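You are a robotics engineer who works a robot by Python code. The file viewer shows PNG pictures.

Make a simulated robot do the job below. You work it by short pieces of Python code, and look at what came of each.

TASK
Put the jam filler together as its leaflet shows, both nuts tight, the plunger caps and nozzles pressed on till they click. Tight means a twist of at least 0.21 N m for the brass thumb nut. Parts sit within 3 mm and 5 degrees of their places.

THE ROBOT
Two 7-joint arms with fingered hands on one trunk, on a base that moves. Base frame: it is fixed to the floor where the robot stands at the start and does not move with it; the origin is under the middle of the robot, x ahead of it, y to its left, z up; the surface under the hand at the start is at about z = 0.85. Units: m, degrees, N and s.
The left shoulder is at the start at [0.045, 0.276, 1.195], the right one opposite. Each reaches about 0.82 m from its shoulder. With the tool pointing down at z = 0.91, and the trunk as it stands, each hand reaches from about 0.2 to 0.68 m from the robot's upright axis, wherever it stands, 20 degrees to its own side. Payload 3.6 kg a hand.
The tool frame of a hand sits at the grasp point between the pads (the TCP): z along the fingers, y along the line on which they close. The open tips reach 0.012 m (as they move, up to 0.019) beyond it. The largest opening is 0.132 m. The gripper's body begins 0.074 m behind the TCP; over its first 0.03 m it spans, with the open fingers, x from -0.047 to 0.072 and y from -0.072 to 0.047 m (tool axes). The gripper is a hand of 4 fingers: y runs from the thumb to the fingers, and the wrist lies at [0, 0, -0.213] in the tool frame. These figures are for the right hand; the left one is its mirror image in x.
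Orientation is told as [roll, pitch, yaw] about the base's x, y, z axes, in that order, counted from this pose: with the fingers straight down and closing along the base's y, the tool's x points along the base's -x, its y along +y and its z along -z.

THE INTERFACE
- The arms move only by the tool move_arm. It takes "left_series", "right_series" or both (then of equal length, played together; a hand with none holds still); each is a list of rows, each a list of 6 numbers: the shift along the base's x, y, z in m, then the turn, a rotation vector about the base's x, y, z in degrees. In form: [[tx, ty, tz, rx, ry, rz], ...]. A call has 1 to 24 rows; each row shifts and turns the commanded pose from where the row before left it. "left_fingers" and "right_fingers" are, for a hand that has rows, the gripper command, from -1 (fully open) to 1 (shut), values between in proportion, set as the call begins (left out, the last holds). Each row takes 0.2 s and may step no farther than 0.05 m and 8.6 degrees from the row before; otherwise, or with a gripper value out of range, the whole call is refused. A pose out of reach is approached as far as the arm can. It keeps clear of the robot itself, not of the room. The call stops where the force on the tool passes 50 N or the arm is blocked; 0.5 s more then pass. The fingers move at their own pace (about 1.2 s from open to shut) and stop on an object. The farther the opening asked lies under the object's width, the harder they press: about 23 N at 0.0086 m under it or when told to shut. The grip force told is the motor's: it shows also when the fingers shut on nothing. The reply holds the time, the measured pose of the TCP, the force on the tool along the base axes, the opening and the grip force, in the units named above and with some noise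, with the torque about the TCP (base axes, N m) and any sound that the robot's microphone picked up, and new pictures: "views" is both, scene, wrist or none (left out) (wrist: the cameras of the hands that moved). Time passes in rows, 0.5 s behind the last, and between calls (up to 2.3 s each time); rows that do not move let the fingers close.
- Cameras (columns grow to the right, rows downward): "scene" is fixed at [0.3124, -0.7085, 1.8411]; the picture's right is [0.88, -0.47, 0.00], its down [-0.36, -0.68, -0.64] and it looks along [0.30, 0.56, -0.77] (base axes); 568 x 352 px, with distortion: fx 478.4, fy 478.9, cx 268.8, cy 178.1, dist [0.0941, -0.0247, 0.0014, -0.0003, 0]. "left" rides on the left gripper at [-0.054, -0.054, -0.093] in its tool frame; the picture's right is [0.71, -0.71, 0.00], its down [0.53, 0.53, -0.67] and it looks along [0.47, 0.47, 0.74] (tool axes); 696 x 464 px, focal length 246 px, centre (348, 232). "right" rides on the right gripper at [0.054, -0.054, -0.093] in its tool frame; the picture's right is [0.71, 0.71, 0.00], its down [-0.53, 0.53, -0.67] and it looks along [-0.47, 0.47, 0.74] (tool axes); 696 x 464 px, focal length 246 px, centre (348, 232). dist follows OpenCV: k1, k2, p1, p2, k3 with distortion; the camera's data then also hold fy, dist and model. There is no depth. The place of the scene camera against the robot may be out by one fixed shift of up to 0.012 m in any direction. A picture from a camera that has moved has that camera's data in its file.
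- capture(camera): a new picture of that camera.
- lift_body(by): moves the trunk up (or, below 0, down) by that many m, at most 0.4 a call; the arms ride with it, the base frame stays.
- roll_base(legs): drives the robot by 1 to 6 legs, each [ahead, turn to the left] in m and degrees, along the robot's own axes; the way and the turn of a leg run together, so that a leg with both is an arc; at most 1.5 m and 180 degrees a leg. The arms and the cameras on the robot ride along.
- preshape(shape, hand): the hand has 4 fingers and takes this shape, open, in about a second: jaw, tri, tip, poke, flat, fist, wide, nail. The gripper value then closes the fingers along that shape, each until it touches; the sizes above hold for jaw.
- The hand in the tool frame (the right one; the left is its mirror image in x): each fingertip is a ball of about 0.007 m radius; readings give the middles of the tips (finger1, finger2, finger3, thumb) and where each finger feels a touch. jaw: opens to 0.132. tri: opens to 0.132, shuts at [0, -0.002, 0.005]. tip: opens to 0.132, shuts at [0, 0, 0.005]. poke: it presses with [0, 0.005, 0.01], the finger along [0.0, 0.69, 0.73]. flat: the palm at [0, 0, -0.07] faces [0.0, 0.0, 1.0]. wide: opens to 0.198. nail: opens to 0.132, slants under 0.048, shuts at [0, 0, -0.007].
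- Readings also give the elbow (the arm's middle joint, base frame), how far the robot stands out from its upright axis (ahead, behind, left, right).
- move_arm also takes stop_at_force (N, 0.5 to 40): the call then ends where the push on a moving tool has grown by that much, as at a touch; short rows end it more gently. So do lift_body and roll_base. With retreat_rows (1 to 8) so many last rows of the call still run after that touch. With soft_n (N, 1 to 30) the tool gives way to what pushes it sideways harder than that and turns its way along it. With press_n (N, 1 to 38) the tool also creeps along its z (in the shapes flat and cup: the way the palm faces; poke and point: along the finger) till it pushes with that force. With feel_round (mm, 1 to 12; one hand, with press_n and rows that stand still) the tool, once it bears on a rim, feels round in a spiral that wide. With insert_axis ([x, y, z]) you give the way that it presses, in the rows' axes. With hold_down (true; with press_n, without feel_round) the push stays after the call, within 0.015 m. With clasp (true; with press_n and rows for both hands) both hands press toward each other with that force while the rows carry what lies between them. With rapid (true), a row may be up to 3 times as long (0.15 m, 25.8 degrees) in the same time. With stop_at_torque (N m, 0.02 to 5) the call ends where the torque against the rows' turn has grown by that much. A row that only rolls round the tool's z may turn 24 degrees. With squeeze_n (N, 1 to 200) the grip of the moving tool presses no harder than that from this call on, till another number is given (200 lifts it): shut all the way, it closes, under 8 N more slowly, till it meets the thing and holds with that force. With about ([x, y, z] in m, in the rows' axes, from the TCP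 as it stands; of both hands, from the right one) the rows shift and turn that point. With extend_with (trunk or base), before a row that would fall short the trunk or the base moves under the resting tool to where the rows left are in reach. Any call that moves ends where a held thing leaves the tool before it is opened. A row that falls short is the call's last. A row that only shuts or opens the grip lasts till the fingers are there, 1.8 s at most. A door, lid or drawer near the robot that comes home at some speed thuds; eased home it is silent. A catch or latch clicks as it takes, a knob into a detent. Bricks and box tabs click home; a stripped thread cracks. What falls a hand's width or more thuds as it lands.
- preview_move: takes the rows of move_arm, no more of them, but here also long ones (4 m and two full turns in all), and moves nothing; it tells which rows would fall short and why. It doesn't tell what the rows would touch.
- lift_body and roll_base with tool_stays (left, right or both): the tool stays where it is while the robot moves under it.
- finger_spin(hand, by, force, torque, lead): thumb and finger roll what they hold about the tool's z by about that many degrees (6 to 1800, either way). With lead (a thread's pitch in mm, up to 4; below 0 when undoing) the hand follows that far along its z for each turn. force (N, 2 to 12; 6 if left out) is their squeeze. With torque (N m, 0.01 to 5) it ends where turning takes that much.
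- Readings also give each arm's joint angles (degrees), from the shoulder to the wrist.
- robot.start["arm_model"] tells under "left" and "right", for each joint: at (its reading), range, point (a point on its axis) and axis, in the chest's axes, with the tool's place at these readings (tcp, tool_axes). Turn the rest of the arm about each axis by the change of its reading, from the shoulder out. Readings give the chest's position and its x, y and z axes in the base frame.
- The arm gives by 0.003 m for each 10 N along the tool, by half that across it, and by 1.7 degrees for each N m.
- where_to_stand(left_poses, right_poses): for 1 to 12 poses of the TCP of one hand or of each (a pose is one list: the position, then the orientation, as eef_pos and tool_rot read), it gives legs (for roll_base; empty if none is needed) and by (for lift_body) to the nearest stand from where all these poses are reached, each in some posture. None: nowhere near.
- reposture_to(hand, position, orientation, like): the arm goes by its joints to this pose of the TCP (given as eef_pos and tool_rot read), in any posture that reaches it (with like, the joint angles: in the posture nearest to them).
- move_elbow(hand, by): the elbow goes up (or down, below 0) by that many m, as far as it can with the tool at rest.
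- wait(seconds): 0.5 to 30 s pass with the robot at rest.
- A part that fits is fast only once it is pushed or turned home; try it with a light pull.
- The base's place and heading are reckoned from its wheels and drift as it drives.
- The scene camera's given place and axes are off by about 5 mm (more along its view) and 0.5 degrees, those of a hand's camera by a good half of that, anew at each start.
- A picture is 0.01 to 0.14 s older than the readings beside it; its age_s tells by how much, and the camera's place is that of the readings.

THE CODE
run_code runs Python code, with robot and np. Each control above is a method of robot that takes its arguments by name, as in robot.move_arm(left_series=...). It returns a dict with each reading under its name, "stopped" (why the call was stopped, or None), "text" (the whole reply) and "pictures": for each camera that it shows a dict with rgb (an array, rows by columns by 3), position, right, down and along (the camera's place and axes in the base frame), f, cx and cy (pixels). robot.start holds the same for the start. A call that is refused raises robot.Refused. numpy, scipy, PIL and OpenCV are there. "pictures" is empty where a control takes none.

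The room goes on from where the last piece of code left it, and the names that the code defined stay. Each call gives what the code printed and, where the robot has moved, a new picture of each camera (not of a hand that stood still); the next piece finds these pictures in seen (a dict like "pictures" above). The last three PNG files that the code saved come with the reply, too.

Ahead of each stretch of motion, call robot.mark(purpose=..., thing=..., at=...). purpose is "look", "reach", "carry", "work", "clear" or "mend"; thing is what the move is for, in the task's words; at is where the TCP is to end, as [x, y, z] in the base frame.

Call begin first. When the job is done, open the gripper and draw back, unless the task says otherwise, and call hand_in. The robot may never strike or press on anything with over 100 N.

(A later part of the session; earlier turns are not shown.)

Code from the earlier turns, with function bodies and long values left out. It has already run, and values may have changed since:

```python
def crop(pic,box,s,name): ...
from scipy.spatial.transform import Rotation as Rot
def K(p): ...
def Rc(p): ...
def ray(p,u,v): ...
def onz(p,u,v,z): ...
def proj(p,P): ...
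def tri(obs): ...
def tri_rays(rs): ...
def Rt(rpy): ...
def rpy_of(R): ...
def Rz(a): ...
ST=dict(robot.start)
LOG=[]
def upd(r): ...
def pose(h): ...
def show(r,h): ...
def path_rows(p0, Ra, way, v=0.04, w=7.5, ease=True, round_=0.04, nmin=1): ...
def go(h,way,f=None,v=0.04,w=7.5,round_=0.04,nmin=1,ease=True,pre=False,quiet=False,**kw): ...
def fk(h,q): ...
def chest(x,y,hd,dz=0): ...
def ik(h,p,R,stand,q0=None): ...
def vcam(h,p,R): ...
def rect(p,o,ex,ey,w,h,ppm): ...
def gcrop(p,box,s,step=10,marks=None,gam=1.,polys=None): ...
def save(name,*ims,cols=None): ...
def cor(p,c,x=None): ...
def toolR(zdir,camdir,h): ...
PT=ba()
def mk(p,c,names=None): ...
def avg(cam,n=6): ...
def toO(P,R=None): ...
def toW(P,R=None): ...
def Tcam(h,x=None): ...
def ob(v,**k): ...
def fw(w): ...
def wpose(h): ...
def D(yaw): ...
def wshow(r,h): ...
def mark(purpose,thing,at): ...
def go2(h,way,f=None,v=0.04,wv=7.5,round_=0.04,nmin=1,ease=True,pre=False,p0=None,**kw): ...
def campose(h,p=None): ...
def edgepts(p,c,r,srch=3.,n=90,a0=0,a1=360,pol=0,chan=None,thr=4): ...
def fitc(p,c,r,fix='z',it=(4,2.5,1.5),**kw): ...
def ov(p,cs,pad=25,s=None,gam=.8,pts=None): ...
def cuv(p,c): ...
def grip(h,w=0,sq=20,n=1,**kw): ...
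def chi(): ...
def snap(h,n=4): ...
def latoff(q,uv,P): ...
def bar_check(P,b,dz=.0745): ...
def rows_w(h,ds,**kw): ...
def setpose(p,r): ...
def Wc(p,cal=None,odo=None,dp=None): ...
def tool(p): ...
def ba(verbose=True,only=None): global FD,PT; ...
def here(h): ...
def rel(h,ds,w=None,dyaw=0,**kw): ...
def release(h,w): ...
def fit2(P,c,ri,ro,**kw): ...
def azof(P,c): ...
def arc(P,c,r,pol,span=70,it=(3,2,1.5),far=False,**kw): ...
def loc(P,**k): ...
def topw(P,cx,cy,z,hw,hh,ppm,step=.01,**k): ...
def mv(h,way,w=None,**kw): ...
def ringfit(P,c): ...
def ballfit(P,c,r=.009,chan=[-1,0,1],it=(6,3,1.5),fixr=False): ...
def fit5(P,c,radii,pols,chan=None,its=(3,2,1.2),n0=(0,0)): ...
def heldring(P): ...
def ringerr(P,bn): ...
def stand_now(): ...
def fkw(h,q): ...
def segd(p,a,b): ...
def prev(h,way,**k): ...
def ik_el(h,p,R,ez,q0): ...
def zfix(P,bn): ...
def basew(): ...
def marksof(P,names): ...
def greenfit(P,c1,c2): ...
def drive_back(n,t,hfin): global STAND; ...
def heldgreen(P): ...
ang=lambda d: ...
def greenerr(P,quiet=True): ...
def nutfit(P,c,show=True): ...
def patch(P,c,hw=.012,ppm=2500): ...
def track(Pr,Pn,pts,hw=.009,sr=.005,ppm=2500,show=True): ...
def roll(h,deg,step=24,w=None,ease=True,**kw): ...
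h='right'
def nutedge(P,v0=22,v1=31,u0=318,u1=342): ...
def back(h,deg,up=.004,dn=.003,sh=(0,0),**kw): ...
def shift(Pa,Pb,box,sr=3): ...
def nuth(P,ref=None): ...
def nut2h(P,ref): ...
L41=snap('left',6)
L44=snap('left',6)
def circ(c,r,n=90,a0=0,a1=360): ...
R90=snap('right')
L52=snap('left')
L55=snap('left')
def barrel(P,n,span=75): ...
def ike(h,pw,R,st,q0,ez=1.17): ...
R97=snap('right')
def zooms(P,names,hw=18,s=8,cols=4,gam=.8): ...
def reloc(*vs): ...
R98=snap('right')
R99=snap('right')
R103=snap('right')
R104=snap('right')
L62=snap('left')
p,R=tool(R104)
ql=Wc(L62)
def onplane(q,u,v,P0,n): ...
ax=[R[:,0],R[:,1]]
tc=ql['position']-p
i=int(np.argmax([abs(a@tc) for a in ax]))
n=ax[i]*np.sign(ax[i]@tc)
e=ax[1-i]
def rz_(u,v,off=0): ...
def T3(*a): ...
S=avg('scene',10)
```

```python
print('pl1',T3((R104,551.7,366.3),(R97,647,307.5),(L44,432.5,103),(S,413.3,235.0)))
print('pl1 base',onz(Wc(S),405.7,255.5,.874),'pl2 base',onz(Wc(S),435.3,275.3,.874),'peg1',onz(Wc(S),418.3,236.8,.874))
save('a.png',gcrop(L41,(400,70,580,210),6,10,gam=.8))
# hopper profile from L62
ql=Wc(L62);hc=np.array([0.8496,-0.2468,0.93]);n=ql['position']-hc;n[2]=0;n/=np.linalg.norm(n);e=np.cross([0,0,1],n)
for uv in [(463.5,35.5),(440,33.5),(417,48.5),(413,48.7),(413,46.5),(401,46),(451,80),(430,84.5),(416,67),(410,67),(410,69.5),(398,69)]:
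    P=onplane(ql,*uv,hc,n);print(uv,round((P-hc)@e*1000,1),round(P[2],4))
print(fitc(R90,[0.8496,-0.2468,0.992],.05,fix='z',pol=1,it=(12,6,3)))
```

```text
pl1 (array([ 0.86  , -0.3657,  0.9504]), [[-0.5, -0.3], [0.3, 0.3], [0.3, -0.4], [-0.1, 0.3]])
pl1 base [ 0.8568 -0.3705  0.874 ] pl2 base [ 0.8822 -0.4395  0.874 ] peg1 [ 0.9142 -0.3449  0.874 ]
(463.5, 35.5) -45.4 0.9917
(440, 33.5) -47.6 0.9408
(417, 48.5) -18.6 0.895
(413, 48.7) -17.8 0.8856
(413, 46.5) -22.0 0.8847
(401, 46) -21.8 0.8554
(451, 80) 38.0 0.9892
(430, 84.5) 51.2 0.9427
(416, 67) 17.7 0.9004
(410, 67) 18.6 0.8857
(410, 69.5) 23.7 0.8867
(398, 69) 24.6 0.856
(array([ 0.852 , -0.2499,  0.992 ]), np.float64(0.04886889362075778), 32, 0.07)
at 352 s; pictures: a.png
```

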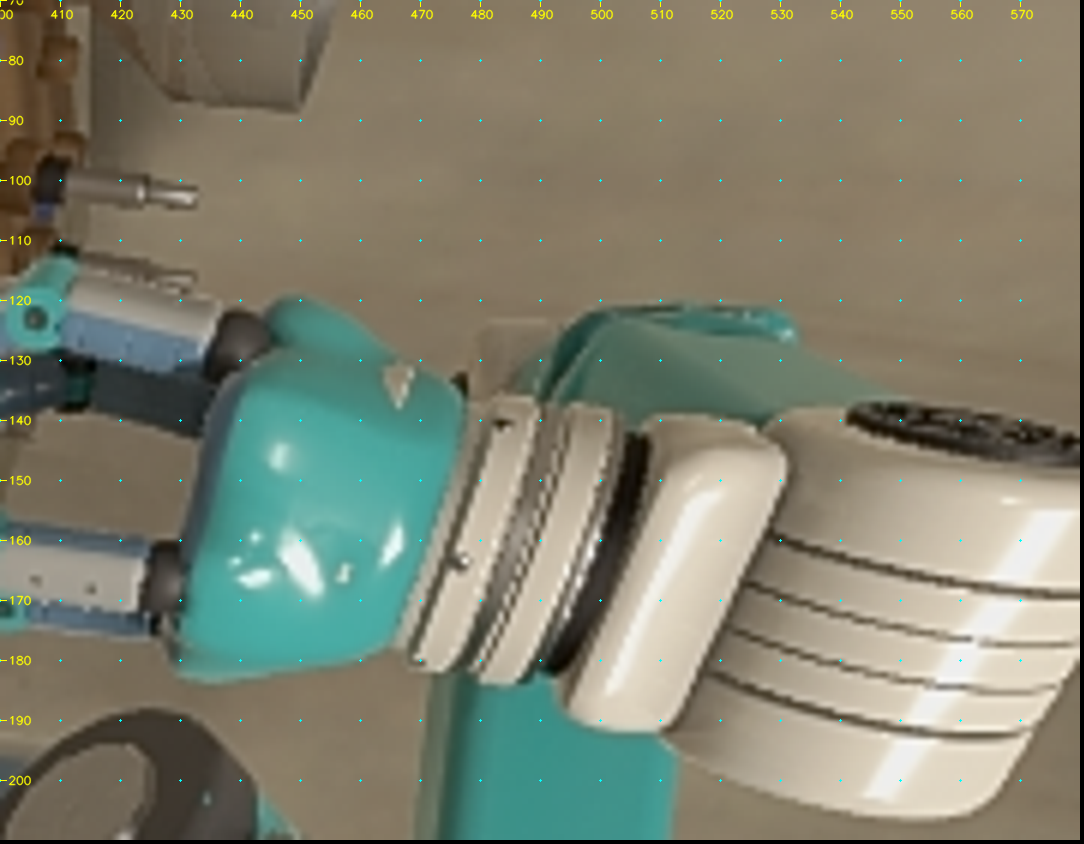

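```python
PT['pl1']=np.array([0.860,-0.3657,0.9504]);PT['pl2']=np.array([0.8857,-0.4351,0.9507]);PT['ball2']=np.array([0.8856,-0.395,0.8693]);PT['ball1']=np.array([0.779,-0.2472,0.8693])
def hand_sph(rt):
    # spheres (x,y,z,r) in tool frame, m
    k=(rt-.0216)
    ch=[((rt,.005),.0072),((.0352+k*.9,-.0065+k*.1),.0078),((.046+k*.55,-.032),.0095),((.0354,-.071),.0095)]
    S_=[]
    for a in (0,90,180,270):
        c,s=np.cos(np.radians(a)),np.sin(np.radians(a))
        for (A,ra),(B,rb) in zip(ch[:-1],ch[1:]):
            for t in np.linspace(0,1,7):
                r_=A[0]+(B[0]-A[0])*t;S_.append([r_*c,r_*s,A[1]+(B[1]-A[1])*t,ra+(rb-ra)*t])
    return np.array(S_)
def palm_pts(diag=.045):
    P=[]
    for z,sc in[(-.071,.0),(-.071,.3),(-.071,.5),(-.072,.65),(-.073,.8),(-.074,.9),(-.076,1),(-.085,1),(-.095,.97),(-.105,.9),(-.114,.85),(-.125,.72),(-.15,.72),(-.18,.75)]:
        for a in np.arange(0,360,5):
            rr=(.046-(.046-diag)*abs(np.sin(np.radians(2*a))))*sc;P.append([rr*np.cos(np.radians(a)),rr*np.sin(np.radians(a)),z,0])
    for z,rr in[(-.09,.076),(-.1,.08),(-.115,.088),(-.1,.06)]: P.append([rr*.707,-rr*.707,z,.016])
    return np.array(P)
def sd_cyl(P,c,r,ztop):
    dr=np.linalg.norm(P[:,:2]-c[:2],axis=1)-r;dz=P[:,2]-ztop
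    return np.where((dr>0)&(dz>0),np.hypot(dr,dz),np.maximum(dr,dz))
HOP=np.array([0.850,-0.2475])
def sd_hop(P):
    rr=np.linalg.norm(P[:,:2]-HOP,axis=1);z=P[:,2]
    prof=np.array([[.023,.85],[.023,.886],[.0185,.886],[.0185,.897],[.0515,.942],[.0515,.993],[0,.993]])
    d=np.full(len(P),9.)
    for a,b in zip(prof[:-1],prof[1:]):
        v=b-a;t=np.clip(((rr-a[0])*v[0]+(z-a[1])*v[1])/(v@v),0,1);d=np.minimum(d,np.hypot(rr-a[0]-t*v[0],z-a[1]-t*v[1]))
    ins=(rr<np.interp(z,prof[[0,1,3,4,5],1],prof[[0,1,3,4,5],0]))&(z<.993)
    return np.where(ins,-d,d)
def clear(p,R,rt,diag=.045,obs=('pl1','pl2','hop','tray','peg')):
    H=np.vstack([hand_sph(rt),palm_pts(diag)]);P=p+H[:,:3]@R.T;out={}
    for n in obs:
        if n in('pl1','pl2'): d=np.min([sd_cyl(P,PT[n],r,z) for r,z in[(.016,.875),(.0108,.888),(.0073,.9255),(.005,.951)]],0)
        elif n=='hop': d=sd_hop(P)
        elif n=='tray': d=P[:,2]-.8597
        elif n=='peg': d=np.minimum(sd_cyl(P,np.array([.943,-.4136]),.012,.875),sd_cyl(P,np.array([.916,-.343]),.012,.875))
        d=d-H[:,3];i=np.argmin(d);out[n]=(round(d[i]*1000,1),np.round(H[i,:3]*1000).astype(int).tolist())
    return out
def tilted(yaw,az,al):  # hand leans (its wrist moves) toward azimuth az by al
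    a=np.radians(az);return Rot.from_rotvec(np.radians(al)*np.array([-np.sin(a),np.cos(a),0])).as_matrix()@D(yaw)
def gp(ball,R,dl): return ball-R[:,2]*(.005+dl)
res=[]
for yaw in np.arange(180,270,5):
    for al,az in [(0,0)]+[(a,z) for a in(5,10,15,20,25) for z in (-40,-20,0,20,40,60,80,200)]:
        R=tilted(yaw,az,al);p=gp(PT['ball2'],R,.003)
        c=min(min(v[0] for k,v in clear(p,R,rt,obs=('pl1','pl2','peg')).items()) for rt in(.016,.021))
        res.append((c,yaw,az,al,clear(p,R,.021,obs=('tray',))['tray'][0]))
res.sort(reverse=True)
for x in res[:15]: print(x)
print([x for x in res if x[3]==0][:4])
print([x for x in res if x[3]==10][:4])
print([x for x in res if x[3]==15][:4])
```

```text
(np.float64(-2.1), np.int64(190), 40, 25, np.float64(-2.6))
(np.float64(-2.4), np.int64(210), 0, 25, np.float64(-2.6))
(np.float64(-2.6), np.int64(190), 60, 20, np.float64(-0.3))
(np.float64(-3.0), np.int64(210), -20, 20, np.float64(-0.3))
(np.float64(-3.1), np.int64(205), 0, 25, np.float64(-2.9))
(np.float64(-3.1), np.int64(195), 40, 25, np.float64(-2.9))
(np.float64(-3.3), np.int64(200), 20, 25, np.float64(-3.8))
(np.float64(-3.5), np.int64(205), 0, 20, np.float64(-1.3))
(np.float64(-3.5), np.int64(195), 40, 20, np.float64(-1.3))
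(np.float64(-3.6), np.int64(185), 40, 25, np.float64(-2.2))
(np.float64(-3.7), np.int64(205), 0, 15, np.float64(0.4))
(np.float64(-3.7), np.int64(200), 20, 20, np.float64(-2.0))
(np.float64(-3.7), np.int64(195), 40, 15, np.float64(0.4))
(np.float64(-3.8), np.int64(245), 0, 5, np.float64(3.7))
(np.float64(-3.9), np.int64(250), 80, 5, np.float64(3.6))
[(np.float64(-4.5), np.int64(245), 0, 0, np.float64(5.4)), (np.float64(-5.0), np.int64(250), 0, 0, np.float64(5.4)), (np.float64(-5.4), np.int64(200), 0, 0, np.float64(5.4)), (np.float64(-6.3), np.int64(240), 0, 0, np.float64(5.4))]
[(np.float64(-4.6), np.int64(200), 20, 10, np.float64(1.7)), (np.float64(-4.7), np.int64(205), 0, 10, np.float64(2.0)), (np.float64(-4.8), np.int64(195), 60, 10, np.float64(2.8)), (np.float64(-4.8), np.int64(195), 40, 10, np.float64(2.0))]
[(np.float64(-3.7), np.int64(205), 0, 15, np.float64(0.4)), (np.float64(-3.7), np.int64(195), 40, 15, np.float64(0.4)), (np.float64(-4.2), np.int64(200), 20, 15, np.float64(-0.1)), (np.float64(-4.7), np.int64(195), 60, 15, np.float64(1.5))]
at 352 s; pictures: none, as the robot has not moved
```

```python
last=None
for r_ in LOG:
    if r_.get('right_shape') in('tip','nail','tri') and 'right_fingertips' in r_:
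        s_=(r_['right_shape'],np.round(np.array(r_['right_fingertips'])*1000).astype(int).tolist(),r_['right_gripper_width'],r_['right_grip_force'])
        print(r_['clock'],*s_)
res=[]
for yaw in np.arange(205,250,5):
    for al in (12,15,18,21,24,27):
        for az in (160,170,180,190,200):
            R=tilted(yaw,az,al);p=gp(PT['ball1'],R,.003)
            c=min(clear(p,R,rt,obs=('hop',))['hop'][0] for rt in(.016,.021));c2=min(clear(p,R,rt,diag=.037,obs=('hop',))['hop'][0] for rt in(.016,.021))
            res.append((al,c,c2,int(yaw),az,clear(p,R,.021,obs=('tray',))['tray'][0],clear(p,R,.016,obs=('tray',))['tray'][0]))
for al in (12,15,18,21,24,27): print(sorted([tuple(map(float,x)) for x in res if x[0]==al],reverse=True)[:2])
```

```text
56.4 nail [[92, 0, -6], [-1, 71, 5], [-93, 1, -6], [0, -72, 6]] 0.1299 0.2
60.8 nail [[96, 1, -9], [0, 32, -5], [-96, 0, -9], [1, -34, -4]] 0.053 0.0
61.9 nail [[96, 1, -9], [0, 32, -5], [-96, 0, -9], [1, -34, -4]] 0.053 0.1
62.8 nail [[96, 1, -9], [0, 32, -5], [-96, 0, -9], [1, -34, -4]] 0.053 0.1
65.3 nail [[87, 0, -1], [0, 21, -7], [-86, 0, -2], [0, -30, -5]] 0.0389 5.3
66.2 nail [[80, 0, 2], [0, 21, -7], [-79, 0, 2], [0, -30, -5]] 0.0389 5.4
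68.1 nail [[79, 0, 3], [0, 20, -8], [-79, 0, 2], [0, -30, -5]] 0.0389 5.3
71.7 nail [[79, 0, 3], [0, 20, -8], [-79, 0, 2], [0, -30, -5]] 0.0387 4.8
72.6 nail [[79, 0, 3], [0, 20, -8], [-79, 0, 2], [0, -30, -5]] 0.0387 4.8
75.6 nail [[79, 0, 3], [0, 20, -8], [-79, 0, 2], [0, -30, -5]] 0.0387 5.2
77.1 nail [[92, 0, -5], [0, 34, -4], [-95, 0, -10], [0, -36, -4]] 0.0535 0.0
81.1 nail [[90, 1, -5], [0, 34, -4], [-96, -1, -9], [0, -34, -4]] 0.0527 0.0
81.8 nail [[90, 1, -5], [0, 34, -4], [-96, -1, -9], [0, -34, -4]] 0.0527 0.1
82.9 nail [[90, 1, -5], [0, 33, -5], [-96, -1, -9], [0, -33, -5]] 0.0524 0.0
83.8 nail [[93, 0, -7], [0, 25, -6], [-96, -1, -9], [0, -28, -6]] 0.0419 3.7
84.9 nail [[85, 0, 0], [0, 22, -7], [-81, 0, 0], [-1, -30, -7]] 0.0408 4.9
89.0 nail [[85, 0, 0], [0, 22, -9], [-80, 0, 3], [-1, -29, -7]] 0.0411 5.4
90.6 nail [[85, 0, 0], [0, 22, -9], [-80, 0, 3], [-1, -29, -7]] 0.0411 5.0
91.9 nail [[85, 0, 0], [0, 22, -9], [-80, 0, 3], [-1, -29, -7]] 0.0411 4.9
92.9 nail [[85, 0, 0], [0, 22, -9], [-80, 0, 3], [-1, -29, -7]] 0.0411 4.7
96.3 nail [[85, 0, 0], [0, 22, -9], [-80, 0, 3], [-1, -29, -7]] 0.0411 5.6
97.0 nail [[85, 0, 0], [0, 22, -9], [-80, 0, 3], [-1, -29, -7]] 0.0411 4.5
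97.7 nail [[85, 0, 0], [0, 22, -9], [-80, 0, 3], [-1, -29, -7]] 0.0411 4.5
98.1 nail [[85, 0, 0], [0, 22, -9], [-80, 0, 3], [-1, -29, -7]] 0.0411 4.9
101.1 nail [[85, 0, 0], [0, 22, -9], [-80, 0, 3], [0, -29, -7]] 0.0411 5.4
102.6 nail [[92, 0, -6], [0, 34, -4], [-97, -1, -9], [0, -36, -4]] 0.0541 0.1
103.9 nail [[95, 0, -8], [-1, 34, -3], [-97, -1, -9], [0, -34, -3]] 0.0551 0.1
136.5 tip [[94, 0, -7], [0, 72, 6], [-94, 0, -7], [0, -73, 4]] 0.132 0.0
138.8 tip [[97, 0, -8], [0, 21, 2], [-93, 0, -6], [-1, -24, 3]] 0.0393 0.1
139.6 tip [[97, 0, -8], [0, 30, 5], [-92, 0, -7], [0, -30, 5]] 0.0474 0.1
140.3 tip [[97, 0, -8], [0, 30, 5], [-92, 0, -7], [0, -30, 5]] 0.0474 0.0
141.2 tip [[97, 0, -8], [0, 22, 5], [-92, 0, -7], [0, -20, 4]] 0.0288 0.0
142.0 tip [[91, 0, -5], [-1, 20, 5], [-89, 0, -4], [0, -17, 5]] 0.0236 8.8
144.7 tip [[80, 0, 3], [0, 18, 5], [-84, 0, 0], [0, -17, 5]] 0.0233 8.2
145.4 tip [[80, 0, 3], [0, 18, 5], [-84, 0, 0], [0, -17, 5]] 0.0233 8.9
147.0 tip [[80, 0, 3], [0, 18, 5], [-84, 0, 0], [0, -17, 5]] 0.0228 8.1
148.3 tip [[80, 0, 3], [0, 18, 5], [-84, 0, 0], [0, -19, 6]] 0.0228 8.7
154.1 tip [[97, 0, -9], [0, 23, 5], [-95, 0, -8], [1, -23, 5]] 0.0333 0.3
155.5 tip [[97, 0, -9], [0, 29, 5], [-96, 0, -9], [0, -29, 5]] 0.0458 0.1
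[(12.0, -7.1, 0.8, 225.0, 180.0, 2.2, 3.0), (12.0, -7.1, 0.3, 220.0, 180.0, 2.0, 2.8)]
[(15.0, -2.2, 5.5, 225.0, 180.0, 1.5, 2.4), (15.0, -2.2, 3.4, 220.0, 180.0, 1.1, 2.1)]
[(18.0, 2.7, 8.8, 225.0, 180.0, 0.7, 1.8), (18.0, 2.6, 5.9, 220.0, 180.0, 0.3, 1.5)]
[(21.0, 7.6, 11.6, 225.0, 180.0, -0.1, 1.1), (21.0, 7.6, 8.6, 220.0, 180.0, -0.6, 0.8)]
[(24.0, 12.6, 14.0, 225.0, 180.0, -0.9, 0.5), (24.0, 12.2, 13.0, 220.0, 170.0, -1.4, 0.2)]
[(27.0, 16.5, 16.5, 225.0, 180.0, -1.7, -0.1), (27.0, 15.5, 15.5, 220.0, 170.0, -2.2, -0.5)]
at 352 s; pictures: none, as the robot has not moved
```

```python
_hs=hand_sph
def hand_tip(rt):
    A=_hs(rt);A=A[np.abs(A[:,0])<1e-6];S_=[]
    for sg in(1,-1):
        for tip in((.096,-.009),(.080,.003)):
            for t in np.linspace(0,1,20):
                S_.append([sg*(.0354+(tip[0]-.0354)*t),0,-.071+(tip[1]+.071)*t,.0095-.0023*max(0,(t-.5)*2)])
    return np.vstack([A,S_])
R=tilted(225,180,20);p=gp(PT['ball1'],R,.0035);print(p)
for ang in (20,30,40):
    u=np.array([-np.sin(np.radians(ang)),0,np.cos(np.radians(ang))])
    print(ang,[clear(p+u*s_,R,.021,obs=('hop',))['hop'][0] for s_ in(0,.01,.02,.03,.04,.05,.06,.08,.1)])
hand_sph=hand_tip
res=[]
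for yaw in np.arange(95,130,5):
    for al in (0,5,10,13,16,20):
        for az in (0,10,20,30,40):
            R=tilted(yaw,az,al);p=gp(PT['ball2'],R,.003)
            cs=[clear(p,R,rt,obs=('pl1','pl2','peg','tray')) for rt in(.016,.021)]
            c=min(min(v[0] for k,v in c_.items() if k!='tray') for c_ in cs)
            res.append((al,c,int(yaw),az,cs[1]['tray'][0],cs[0]['tray'][0]))
for al in (0,5,10,13,16,20): print(sorted([tuple(map(float,x)) for x in res if x[0]==al],reverse=True)[:2])
R=tilted(110,20,15);p=gp(PT['ball2'],R,.003)
for s_ in (0,.01,.02,.04,.06,.08): print(s_,clear(p-R[:,2]*s_,R,.021,obs=('pl1','pl2','peg','tray','hop')))
hand_sph=_hs
b,hd=basew()
print(ike('right',p,R,(b[0],b[1],hd,.003),[70,60,-70,100,-90,80,30]))
print(ike('right',p-R[:,2]*.11,R,(b[0],b[1],hd,.003),[70,60,-70,100,-90,80,30]))
R=tilted(225,180,20);p=gp(PT['ball1'],R,.0035);print(ike('right',p,R,(b[0],b[1],hd,.003),[70,60,-70,100,-90,80,30]))
```

```text
[ 0.7761 -0.2472  0.8773]
20 [np.float64(6.1), np.float64(9.5), np.float64(8.8), np.float64(10.7), np.float64(12.9), np.float64(15.2), np.float64(18.2), np.float64(24.7), np.float64(31.3)]
30 [np.float64(6.1), np.float64(11.1), np.float64(11.9), np.float64(15.1), np.float64(18.9), np.float64(22.9), np.float64(27.3), np.float64(36.9), np.float64(46.6)]
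40 [np.float64(6.1), np.float64(12.5), np.float64(15.0), np.float64(19.4), np.float64(24.6), np.float64(30.1), np.float64(35.7), np.float64(48.0), np.float64(60.6)]
[(0.0, -0.9, 110.0, 40.0, 5.4, 5.4), (0.0, -0.9, 110.0, 30.0, 5.4, 5.4)]
[(5.0, 1.1, 110.0, 20.0, 3.6, 4.0), (5.0, 1.1, 105.0, 20.0, 3.6, 4.0)]
[(10.0, 3.3, 115.0, 20.0, 1.7, 2.6), (10.0, 3.3, 110.0, 20.0, 1.7, 2.6)]
[(13.0, 5.6, 115.0, 20.0, 0.6, 1.7), (13.0, 5.6, 110.0, 20.0, 0.6, 1.7)]
[(16.0, 8.4, 115.0, 20.0, -0.5, 0.9), (16.0, 8.4, 110.0, 20.0, -0.5, 0.9)]
[(20.0, 11.8, 115.0, 20.0, -1.9, -0.2), (20.0, 11.8, 110.0, 20.0, -2.0, -0.3)]
0 {'pl1': (np.float64(7.6), [-34, 29, -76]), 'pl2': (np.float64(7.6), [34, 29, -76]), 'peg': (np.float64(17.9), [0, -38, -15]), 'tray': (np.float64(-0.1), [0, -21, 5]), 'hop': (np.float64(26.0), [-96, 0, -9])}
0.01 {'pl1': (np.float64(16.4), [-31, 26, -74]), 'pl2': (np.float64(16.2), [54, 0, -40]), 'peg': (np.float64(19.6), [0, -35, -7]), 'tray': (np.float64(9.5), [0, -21, 5]), 'hop': (np.float64(23.7), [-96, 0, -9])}
0.02 {'pl1': (np.float64(19.8), [0, 21, 5]), 'pl2': (np.float64(19.3), [57, 0, -36]), 'peg': (np.float64(23.5), [0, -30, -3]), 'tray': (np.float64(19.2), [0, -21, 5]), 'hop': (np.float64(17.7), [-96, 0, -9])}
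0.04 {'pl1': (np.float64(21.4), [0, 30, -3]), 'pl2': (np.float64(22.9), [0, 30, -3]), 'peg': (np.float64(34.5), [0, -21, 5]), 'tray': (np.float64(38.5), [0, -21, 5]), 'hop': (np.float64(5.9), [-96, 0, -9])}
0.06 {'pl1': (np.float64(23.5), [0, 36, -11]), 'pl2': (np.float64(24.9), [0, 36, -11]), 'peg': (np.float64(49.2), [0, -21, 5]), 'tray': (np.float64(57.8), [0, -21, 5]), 'hop': (np.float64(-3.8), [-96, 0, -9])}
0.08 {'pl1': (np.float64(26.9), [0, 26, 1]), 'pl2': (np.float64(28.1), [0, 26, 1]), 'peg': (np.float64(66.4), [0, -21, 5]), 'tray': (np.float64(77.1), [0, -21, 5]), 'hop': (np.float64(-3.3), [-96, 0, -9])}
(array([ 69.,  50., -87.,  12., -69.,  92.,  -4.]), np.float64(0.3), array([ 0.66, -0.43,  1.13]))
(array([ 80.,  53., -84.,  11., -77., 100.,  -4.]), np.float64(12.0), array([ 0.66, -0.42,  1.19]))
(array([  66.,   68.,  -79.,   99., -116.,   72.,  -40.]), np.float64(0.0), array([ 0.67, -0.52,  1.17]))
at 352 s; pictures: none, as the robot has not moved
```

```python
RB1=tilted(225,180,20);pg=gp(PT['ball1'],RB1,.0035);u30=np.array([-.5,0,.866])
mark('reach','first blue ball',pg)
way=[([0.68,-0.215,0.985],tilted(226,180,18)),(pg+u30*.04,RB1)]
if mv(h,way,pre=True):
    r=mv(h,way,w=0.029,round_=0.04);print(r['right_joint angles'],r['right_elbow'])
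R105=snap('right');L63=snap('left');p,R=tool(R105);print(p)
save('a.png',gcrop(R105,(270,110,430,260),6,10,marks=marksof(R105,['ball1'])))
save('c.png',gcrop(L63,(370,20,500,150),7,10,gam=.8))
print(ballfit(R105,PT['ball1'],.0096))
```

```text
10 rows; every row is in reach
t=354.8 stop: None | W [ 0.7565 -0.2445  0.9123] [  14.4   13.9 -132.7] F [-0.6, -0.1, 0.1] M [0.03, 0.0, -0.01] w 0.03 g 0.0
[64.9, 70.2, -70.9, 105.7, -114.7, 80.0, -39.4] [0.682, -0.5154, 1.1703]
[ 0.7558 -0.2451  0.9117]
(array([ 0.7801, -0.2458,  0.8689]), np.float64(0.009624586071835523), 55, np.float64(0.09))
at 355 s; pictures: scene, right, a.png, c.png
```

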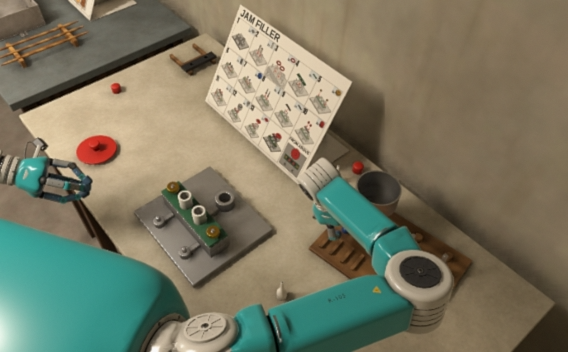

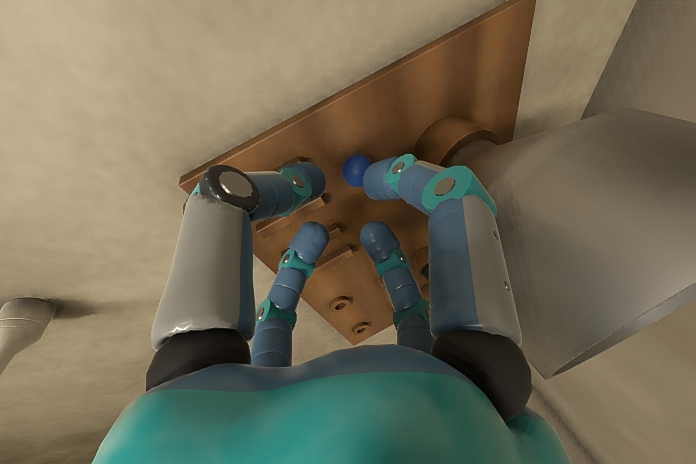

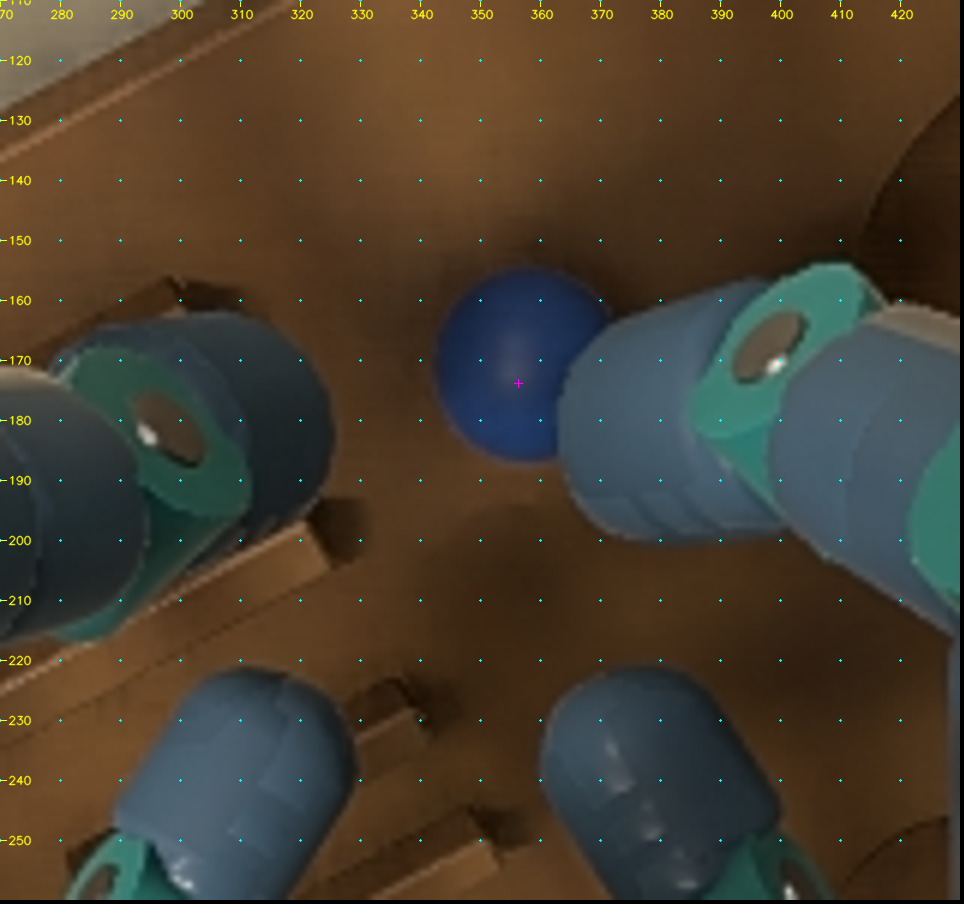

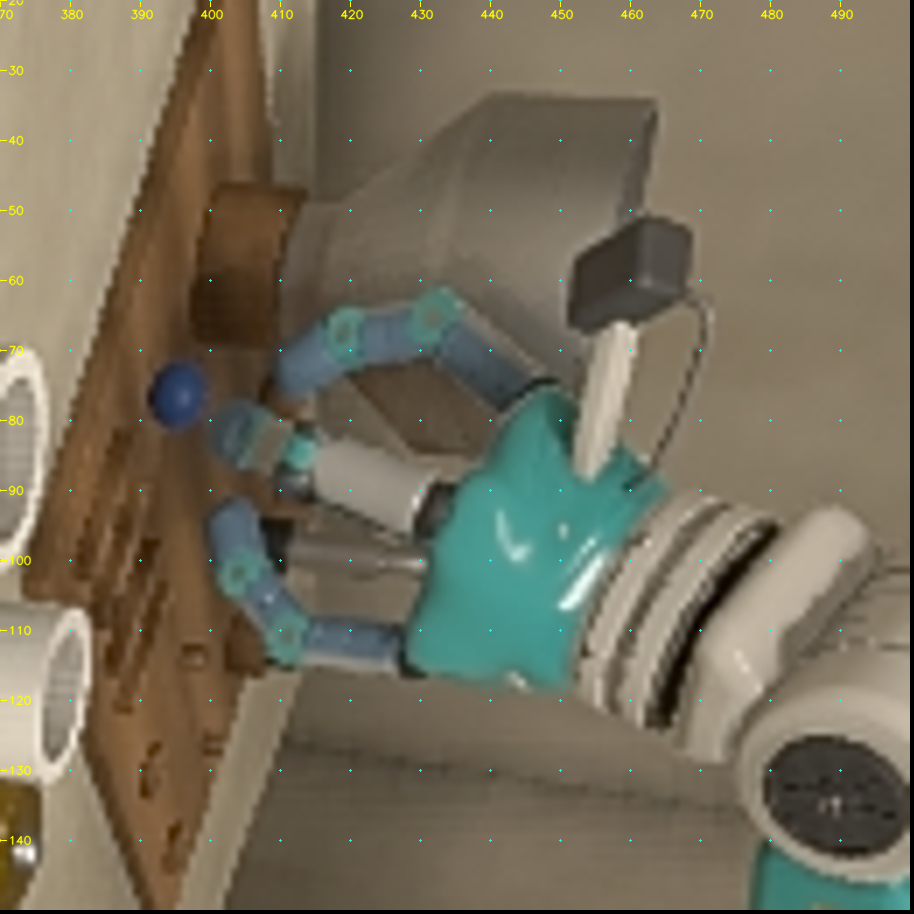

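```python
q=Wc(R105)
print([onz(q,u,v,.866) for u,v in[(320.5,196.5),(324.5,204),(339,228),(341,233)]])
o,d_=ray(q,*proj(q,np.array([0.7801,-0.2458,0.8689]))[0]);ball=o+d_*(0.8693-o[2])/d_[2];print(ball)
pg=gp(ball,R,.0038)
H=hand_sph(.0216);P=pg+H[:,:3]@R.T
rail=np.array([onz(q,u,v,.866) for u,v in[(320.5,196.5),(324.5,204),(300,207),(303,215),(280,218),(283,226),(339,228),(341,233)]])
print(min(np.linalg.norm(P-x,axis=1).min() for x in rail), min((np.linalg.norm(P-x,axis=1)-H[:,3]).min() for x in rail))
print(clear(pg,R,.0216))
```

```text
[array([ 0.7559, -0.2608,  0.866 ]), array([ 0.7581, -0.2672,  0.866 ]), array([ 0.7678, -0.2911,  0.866 ]), array([ 0.7693, -0.2965,  0.866 ])]
[ 0.7799 -0.2456  0.8693]
0.005471055689782126 -0.0019289443102178732
{'pl1': (np.float64(90.9), [0, 39, -15]), 'pl2': (np.float64(160.7), [0, 46, -32]), 'hop': (np.float64(5.3), [32, 32, -76]), 'tray': (np.float64(0.8), [-22, 0, 5]), 'peg': (np.float64(119.6), [0, 37, -11])}
at 355 s; pictures: none, as the robot has not moved
```

```python
save('a.png',gcrop(R105,(280,180,380,280),6,10,gam=.55),gcrop(R90,(330,130,410,240),5.5,10,gam=.55))
print(T3((R90,393.5,224.5),(R105,353,255.5)),T3((R90,392.5,218),(R105,349.5,250)))
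```

```text
(array([ 0.7803, -0.3284,  0.8631]), [[0.5, 0.2], [-0.5, 0.0]]) (array([ 0.7778, -0.3227,  0.861 ]), [[0.5, 0.2], [-0.5, 0.0]])
at 355 s; pictures: a.png
```

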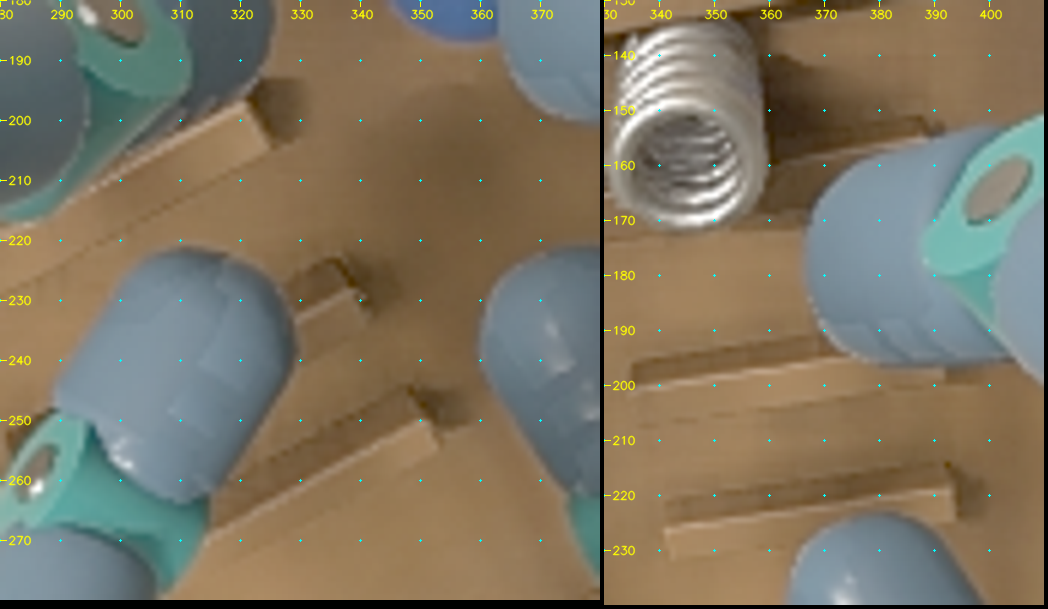

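```python
p,R=tool(R105);pg=gp(ball,R,.0042);a=-R[:,2]
mid=pg+a*.016;d1=(mid-p);d1[1]*=.8
r=rows_w(h,[d1*.3,d1*.45,d1*.25])
R106=snap('right');p,R=tool(R106);bf=ballfit(R106,ball,.0096);print(p,bf)
q=Wc(R106);o,d_=ray(q,*proj(q,bf[0])[0]);ball=o+d_*(0.8693-o[2])/d_[2];print(ball,R.T@(ball-p))
pg=gp(ball,R,.0042);d=pg-p;print(d)
save('a.png',gcrop(R106,(270,110,430,260),6,10,marks=proj(q,ball),gam=.7))
```

```text
t=355.6 stop: None | W [ 0.7721 -0.248   0.8923] [  14.4   13.9 -132.7] F [-0.8, 0.3, 0.2] M [-0.03, -0.01, 0.0] w 0.03 g 0.0
[ 0.7718 -0.247   0.8919] (array([ 0.7795, -0.2453,  0.869 ]), np.float64(0.009557745961798848), 67, np.float64(0.09))
[ 0.7794 -0.2451  0.8693] [ 0.001  -0.0017  0.0239]
[ 0.0045  0.0019 -0.014 ]
at 356 s; pictures: scene, right, a.png
```

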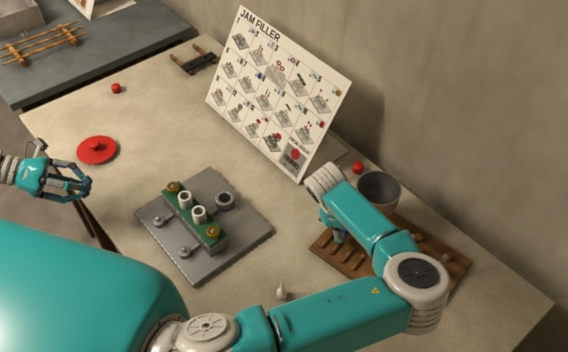

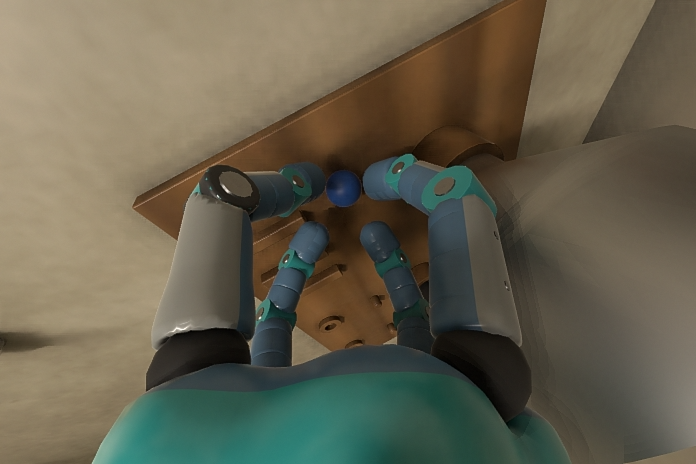

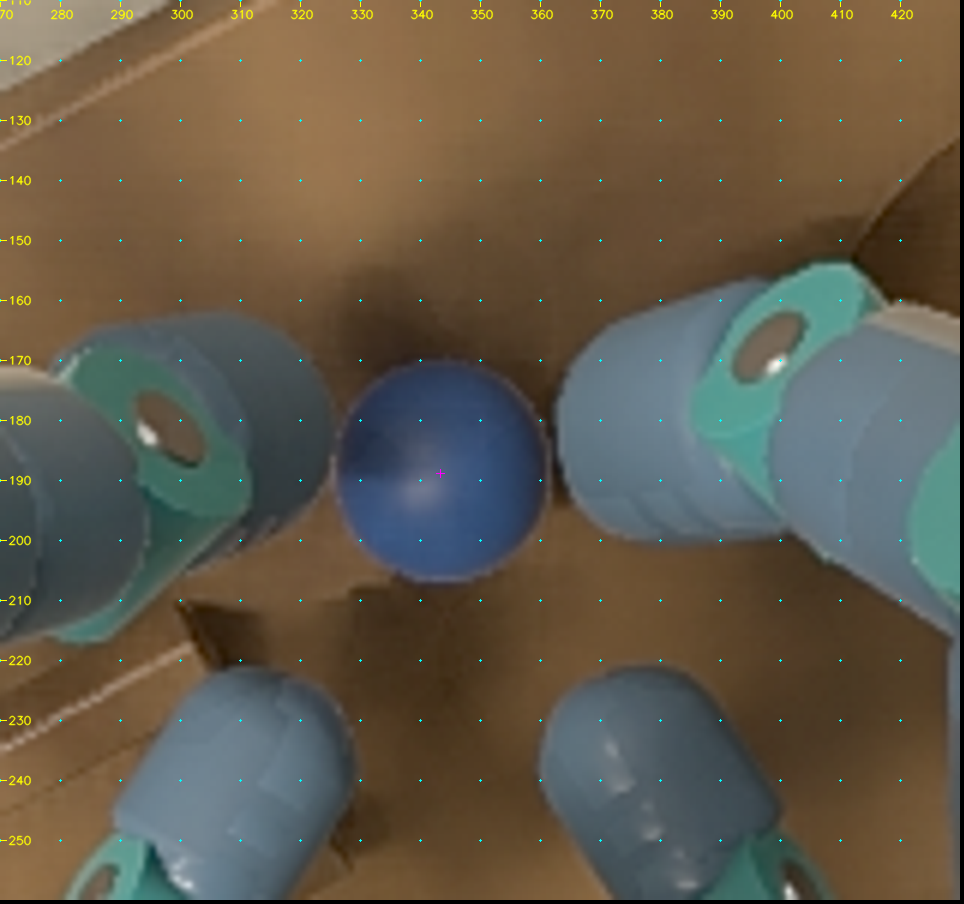

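```python
d=d*[1,.85,1];ax=R[:,2]*(d@R[:,2]);lat=d-ax
r=rows_w(h,[lat+ax*.2,ax*.3,ax*.3,ax*.2],stop_at_force=2)
R107=snap('right');L64=snap('left');p,R=tool(R107);bf=ballfit(R107,ball,.0096);print(p,bf)
q=Wc(R107);o,d_=ray(q,*proj(q,bf[0])[0]);b_=o+d_*(0.8693-o[2])/d_[2];print(b_,R.T@(b_-p))
save('a.png',gcrop(R107,(270,130,430,280),6,10,marks=proj(q,p+R[:,2]*.009),gam=.7))
save('c.png',gcrop(L64,(370,20,500,150),7,10,gam=.8))
```

```text
t=356.7 stop: None | W [ 0.7769 -0.2455  0.8795] [  14.4   13.9 -132.7] F [0.5, -0.1, 1.6] M [-0.05, 0.02, -0.03] w 0.03 g 0.0
    right_touch [None, None, [-0.0301, -0.0019, 0.0044], None]
[ 0.7766 -0.2458  0.8796] (array([ 0.7793, -0.2462,  0.8702]), np.float64(0.009468411280451863), 72, np.float64(0.1))
[ 0.7796 -0.2469  0.8693] [-0.0013  0.0003  0.0107]
at 357 s; pictures: scene, right, a.png, c.png
```

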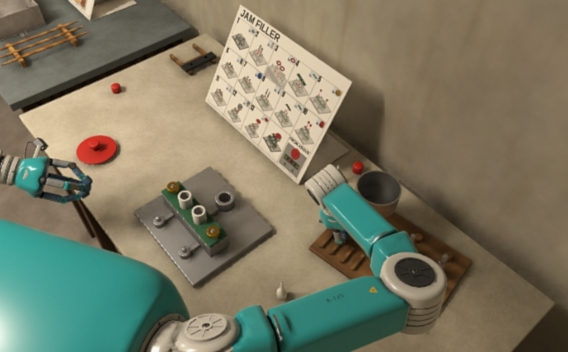

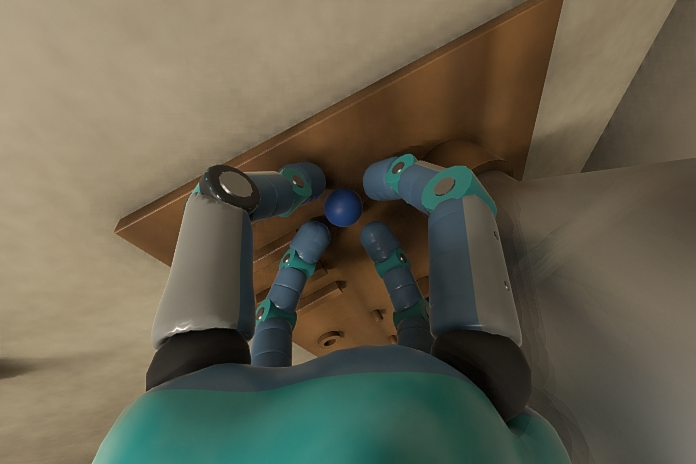

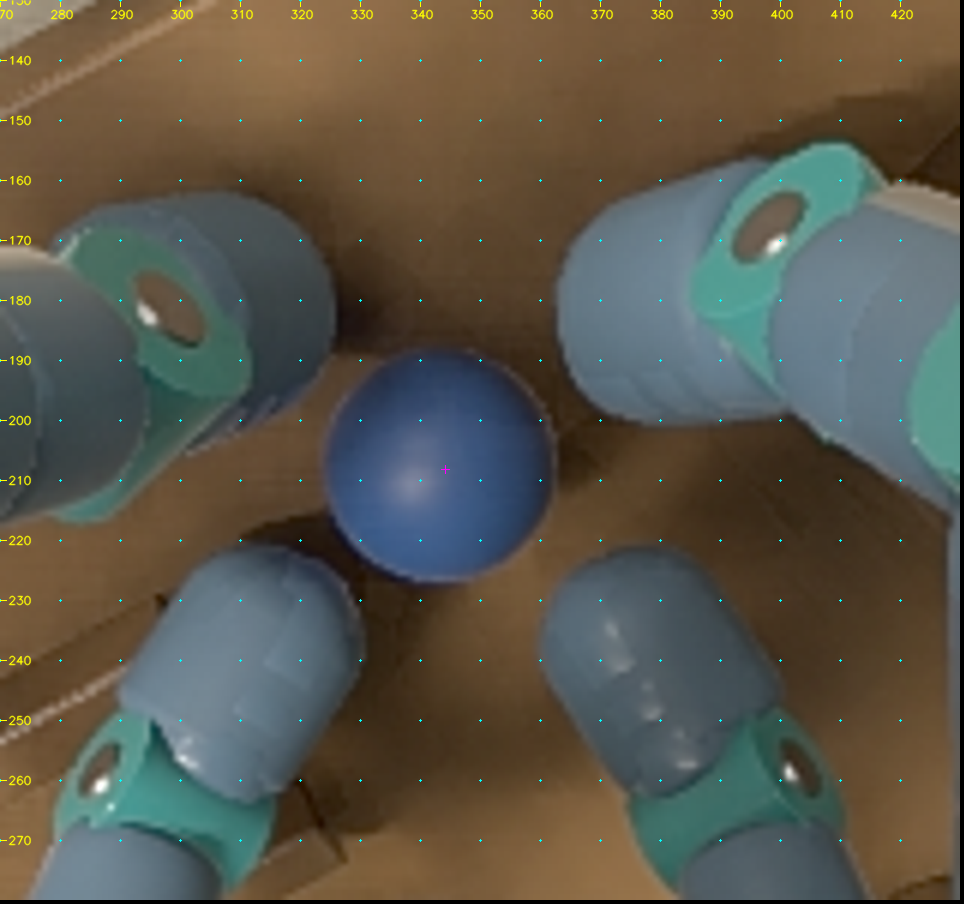

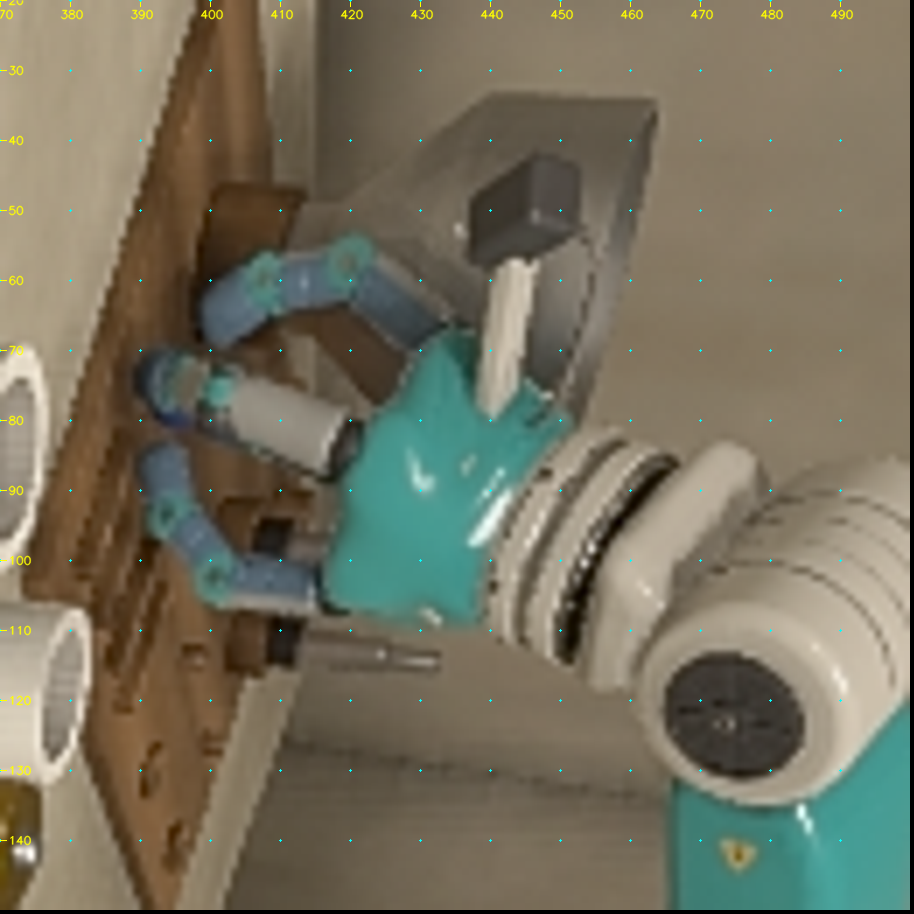

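```python
r=rows_w(h,[[.0002,0,-.001]],w=0,squeeze_n=6)
r=grip(h,0,6);print(r['right_fingertips'])
R108=snap('right');p,R=tool(R108);print(p)
save('a.png',gcrop(R108,(270,130,430,280),6,10,marks=proj(Wc(R108),p+R[:,2]*.009),gam=.7))
```

```text
t=357.4 stop: None | W [ 0.7756 -0.245   0.8786] [  14.4   13.9 -132.7] F [-0.5, -0.2, 1.1] M [-0.02, -0.01, -0.01] w 0.0175 g 0.1
    right_touch [None, [0.0, 0.0104, 0.0069], [-0.0103, -0.0001, 0.0064], [-0.0001, -0.0092, 0.0066]]
t=358.1 stop: None | W [ 0.7753 -0.246   0.8794] [  14.4   13.9 -132.7] F [0.2, 0.3, 1.2] M [0.0, 0.01, 0.0] w 0.0131 g 4.2
    right_touch [[0.0088, 0.0007, 0.0057], [0.0003, 0.0093, 0.0067], [-0.0102, -0.0002, 0.0069], [0.0005, -0.0095, 0.0073]]
[[0.014, -0.0001, 0.0057], [0.0006, 0.0148, 0.0064], [-0.0147, -0.0004, 0.0049], [-0.0004, -0.0131, 0.0059]]
[ 0.7755 -0.2448  0.8791]
at 358 s; pictures: scene, right, a.png
```

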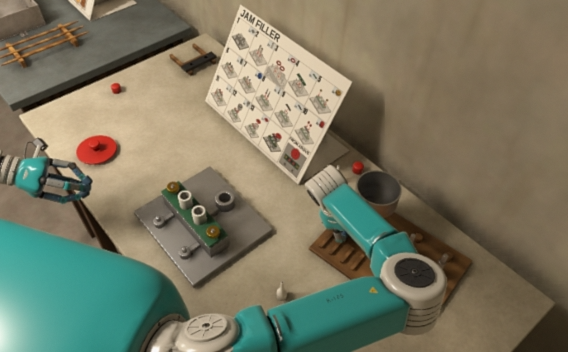

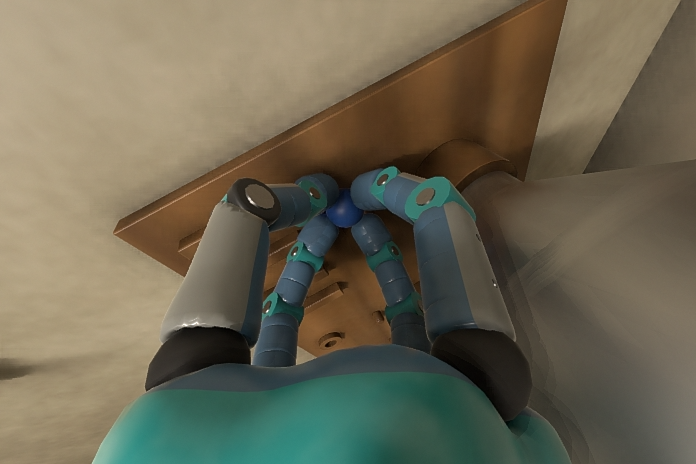

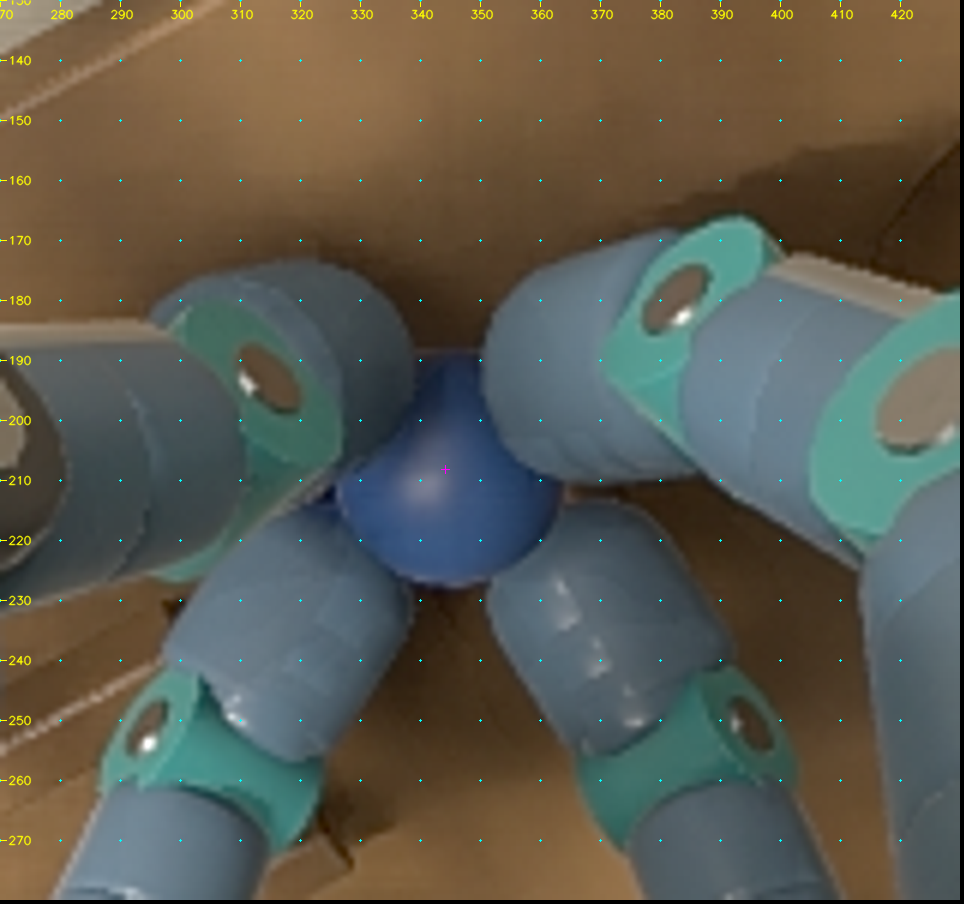

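```python
mark('carry','first blue ball into the left barrel',[0.4642,-0.0326,0.965])
r=rows_w(h,[u30*.006,u30*.012,u30*.008]);print(r['right_fingertips'])
R109=snap('right');p,R=tool(R109);print(p)
print(shift(R108,R109,(325,200,365,230)))
save('a.png',gcrop(R109,(270,130,430,280),6,10,marks=proj(Wc(R109),p+R[:,2]*.009),gam=.7))
```

```text
t=359.0 stop: None | W [ 0.7646 -0.2439  0.901 ] [  14.4   14.  -132.7] F [-0.1, -0.4, -0.2] M [0.04, 0.01, 0.03] w 0.0131 g 3.9
    right_touch [[0.0091, 0.0001, 0.0073], [-0.0002, 0.0089, 0.0073], [-0.0096, -0.0002, 0.0069], [0.0, -0.0083, 0.0067]]
[[0.014, -0.0001, 0.0057], [-0.0001, 0.0139, 0.0062], [-0.0147, -0.0004, 0.0049], [-0.0004, -0.0131, 0.0059]]
[ 0.7643 -0.2438  0.901 ]
(array([-0.125, -0.25 ]), 0.942)
at 359 s; pictures: scene, right, a.png
```

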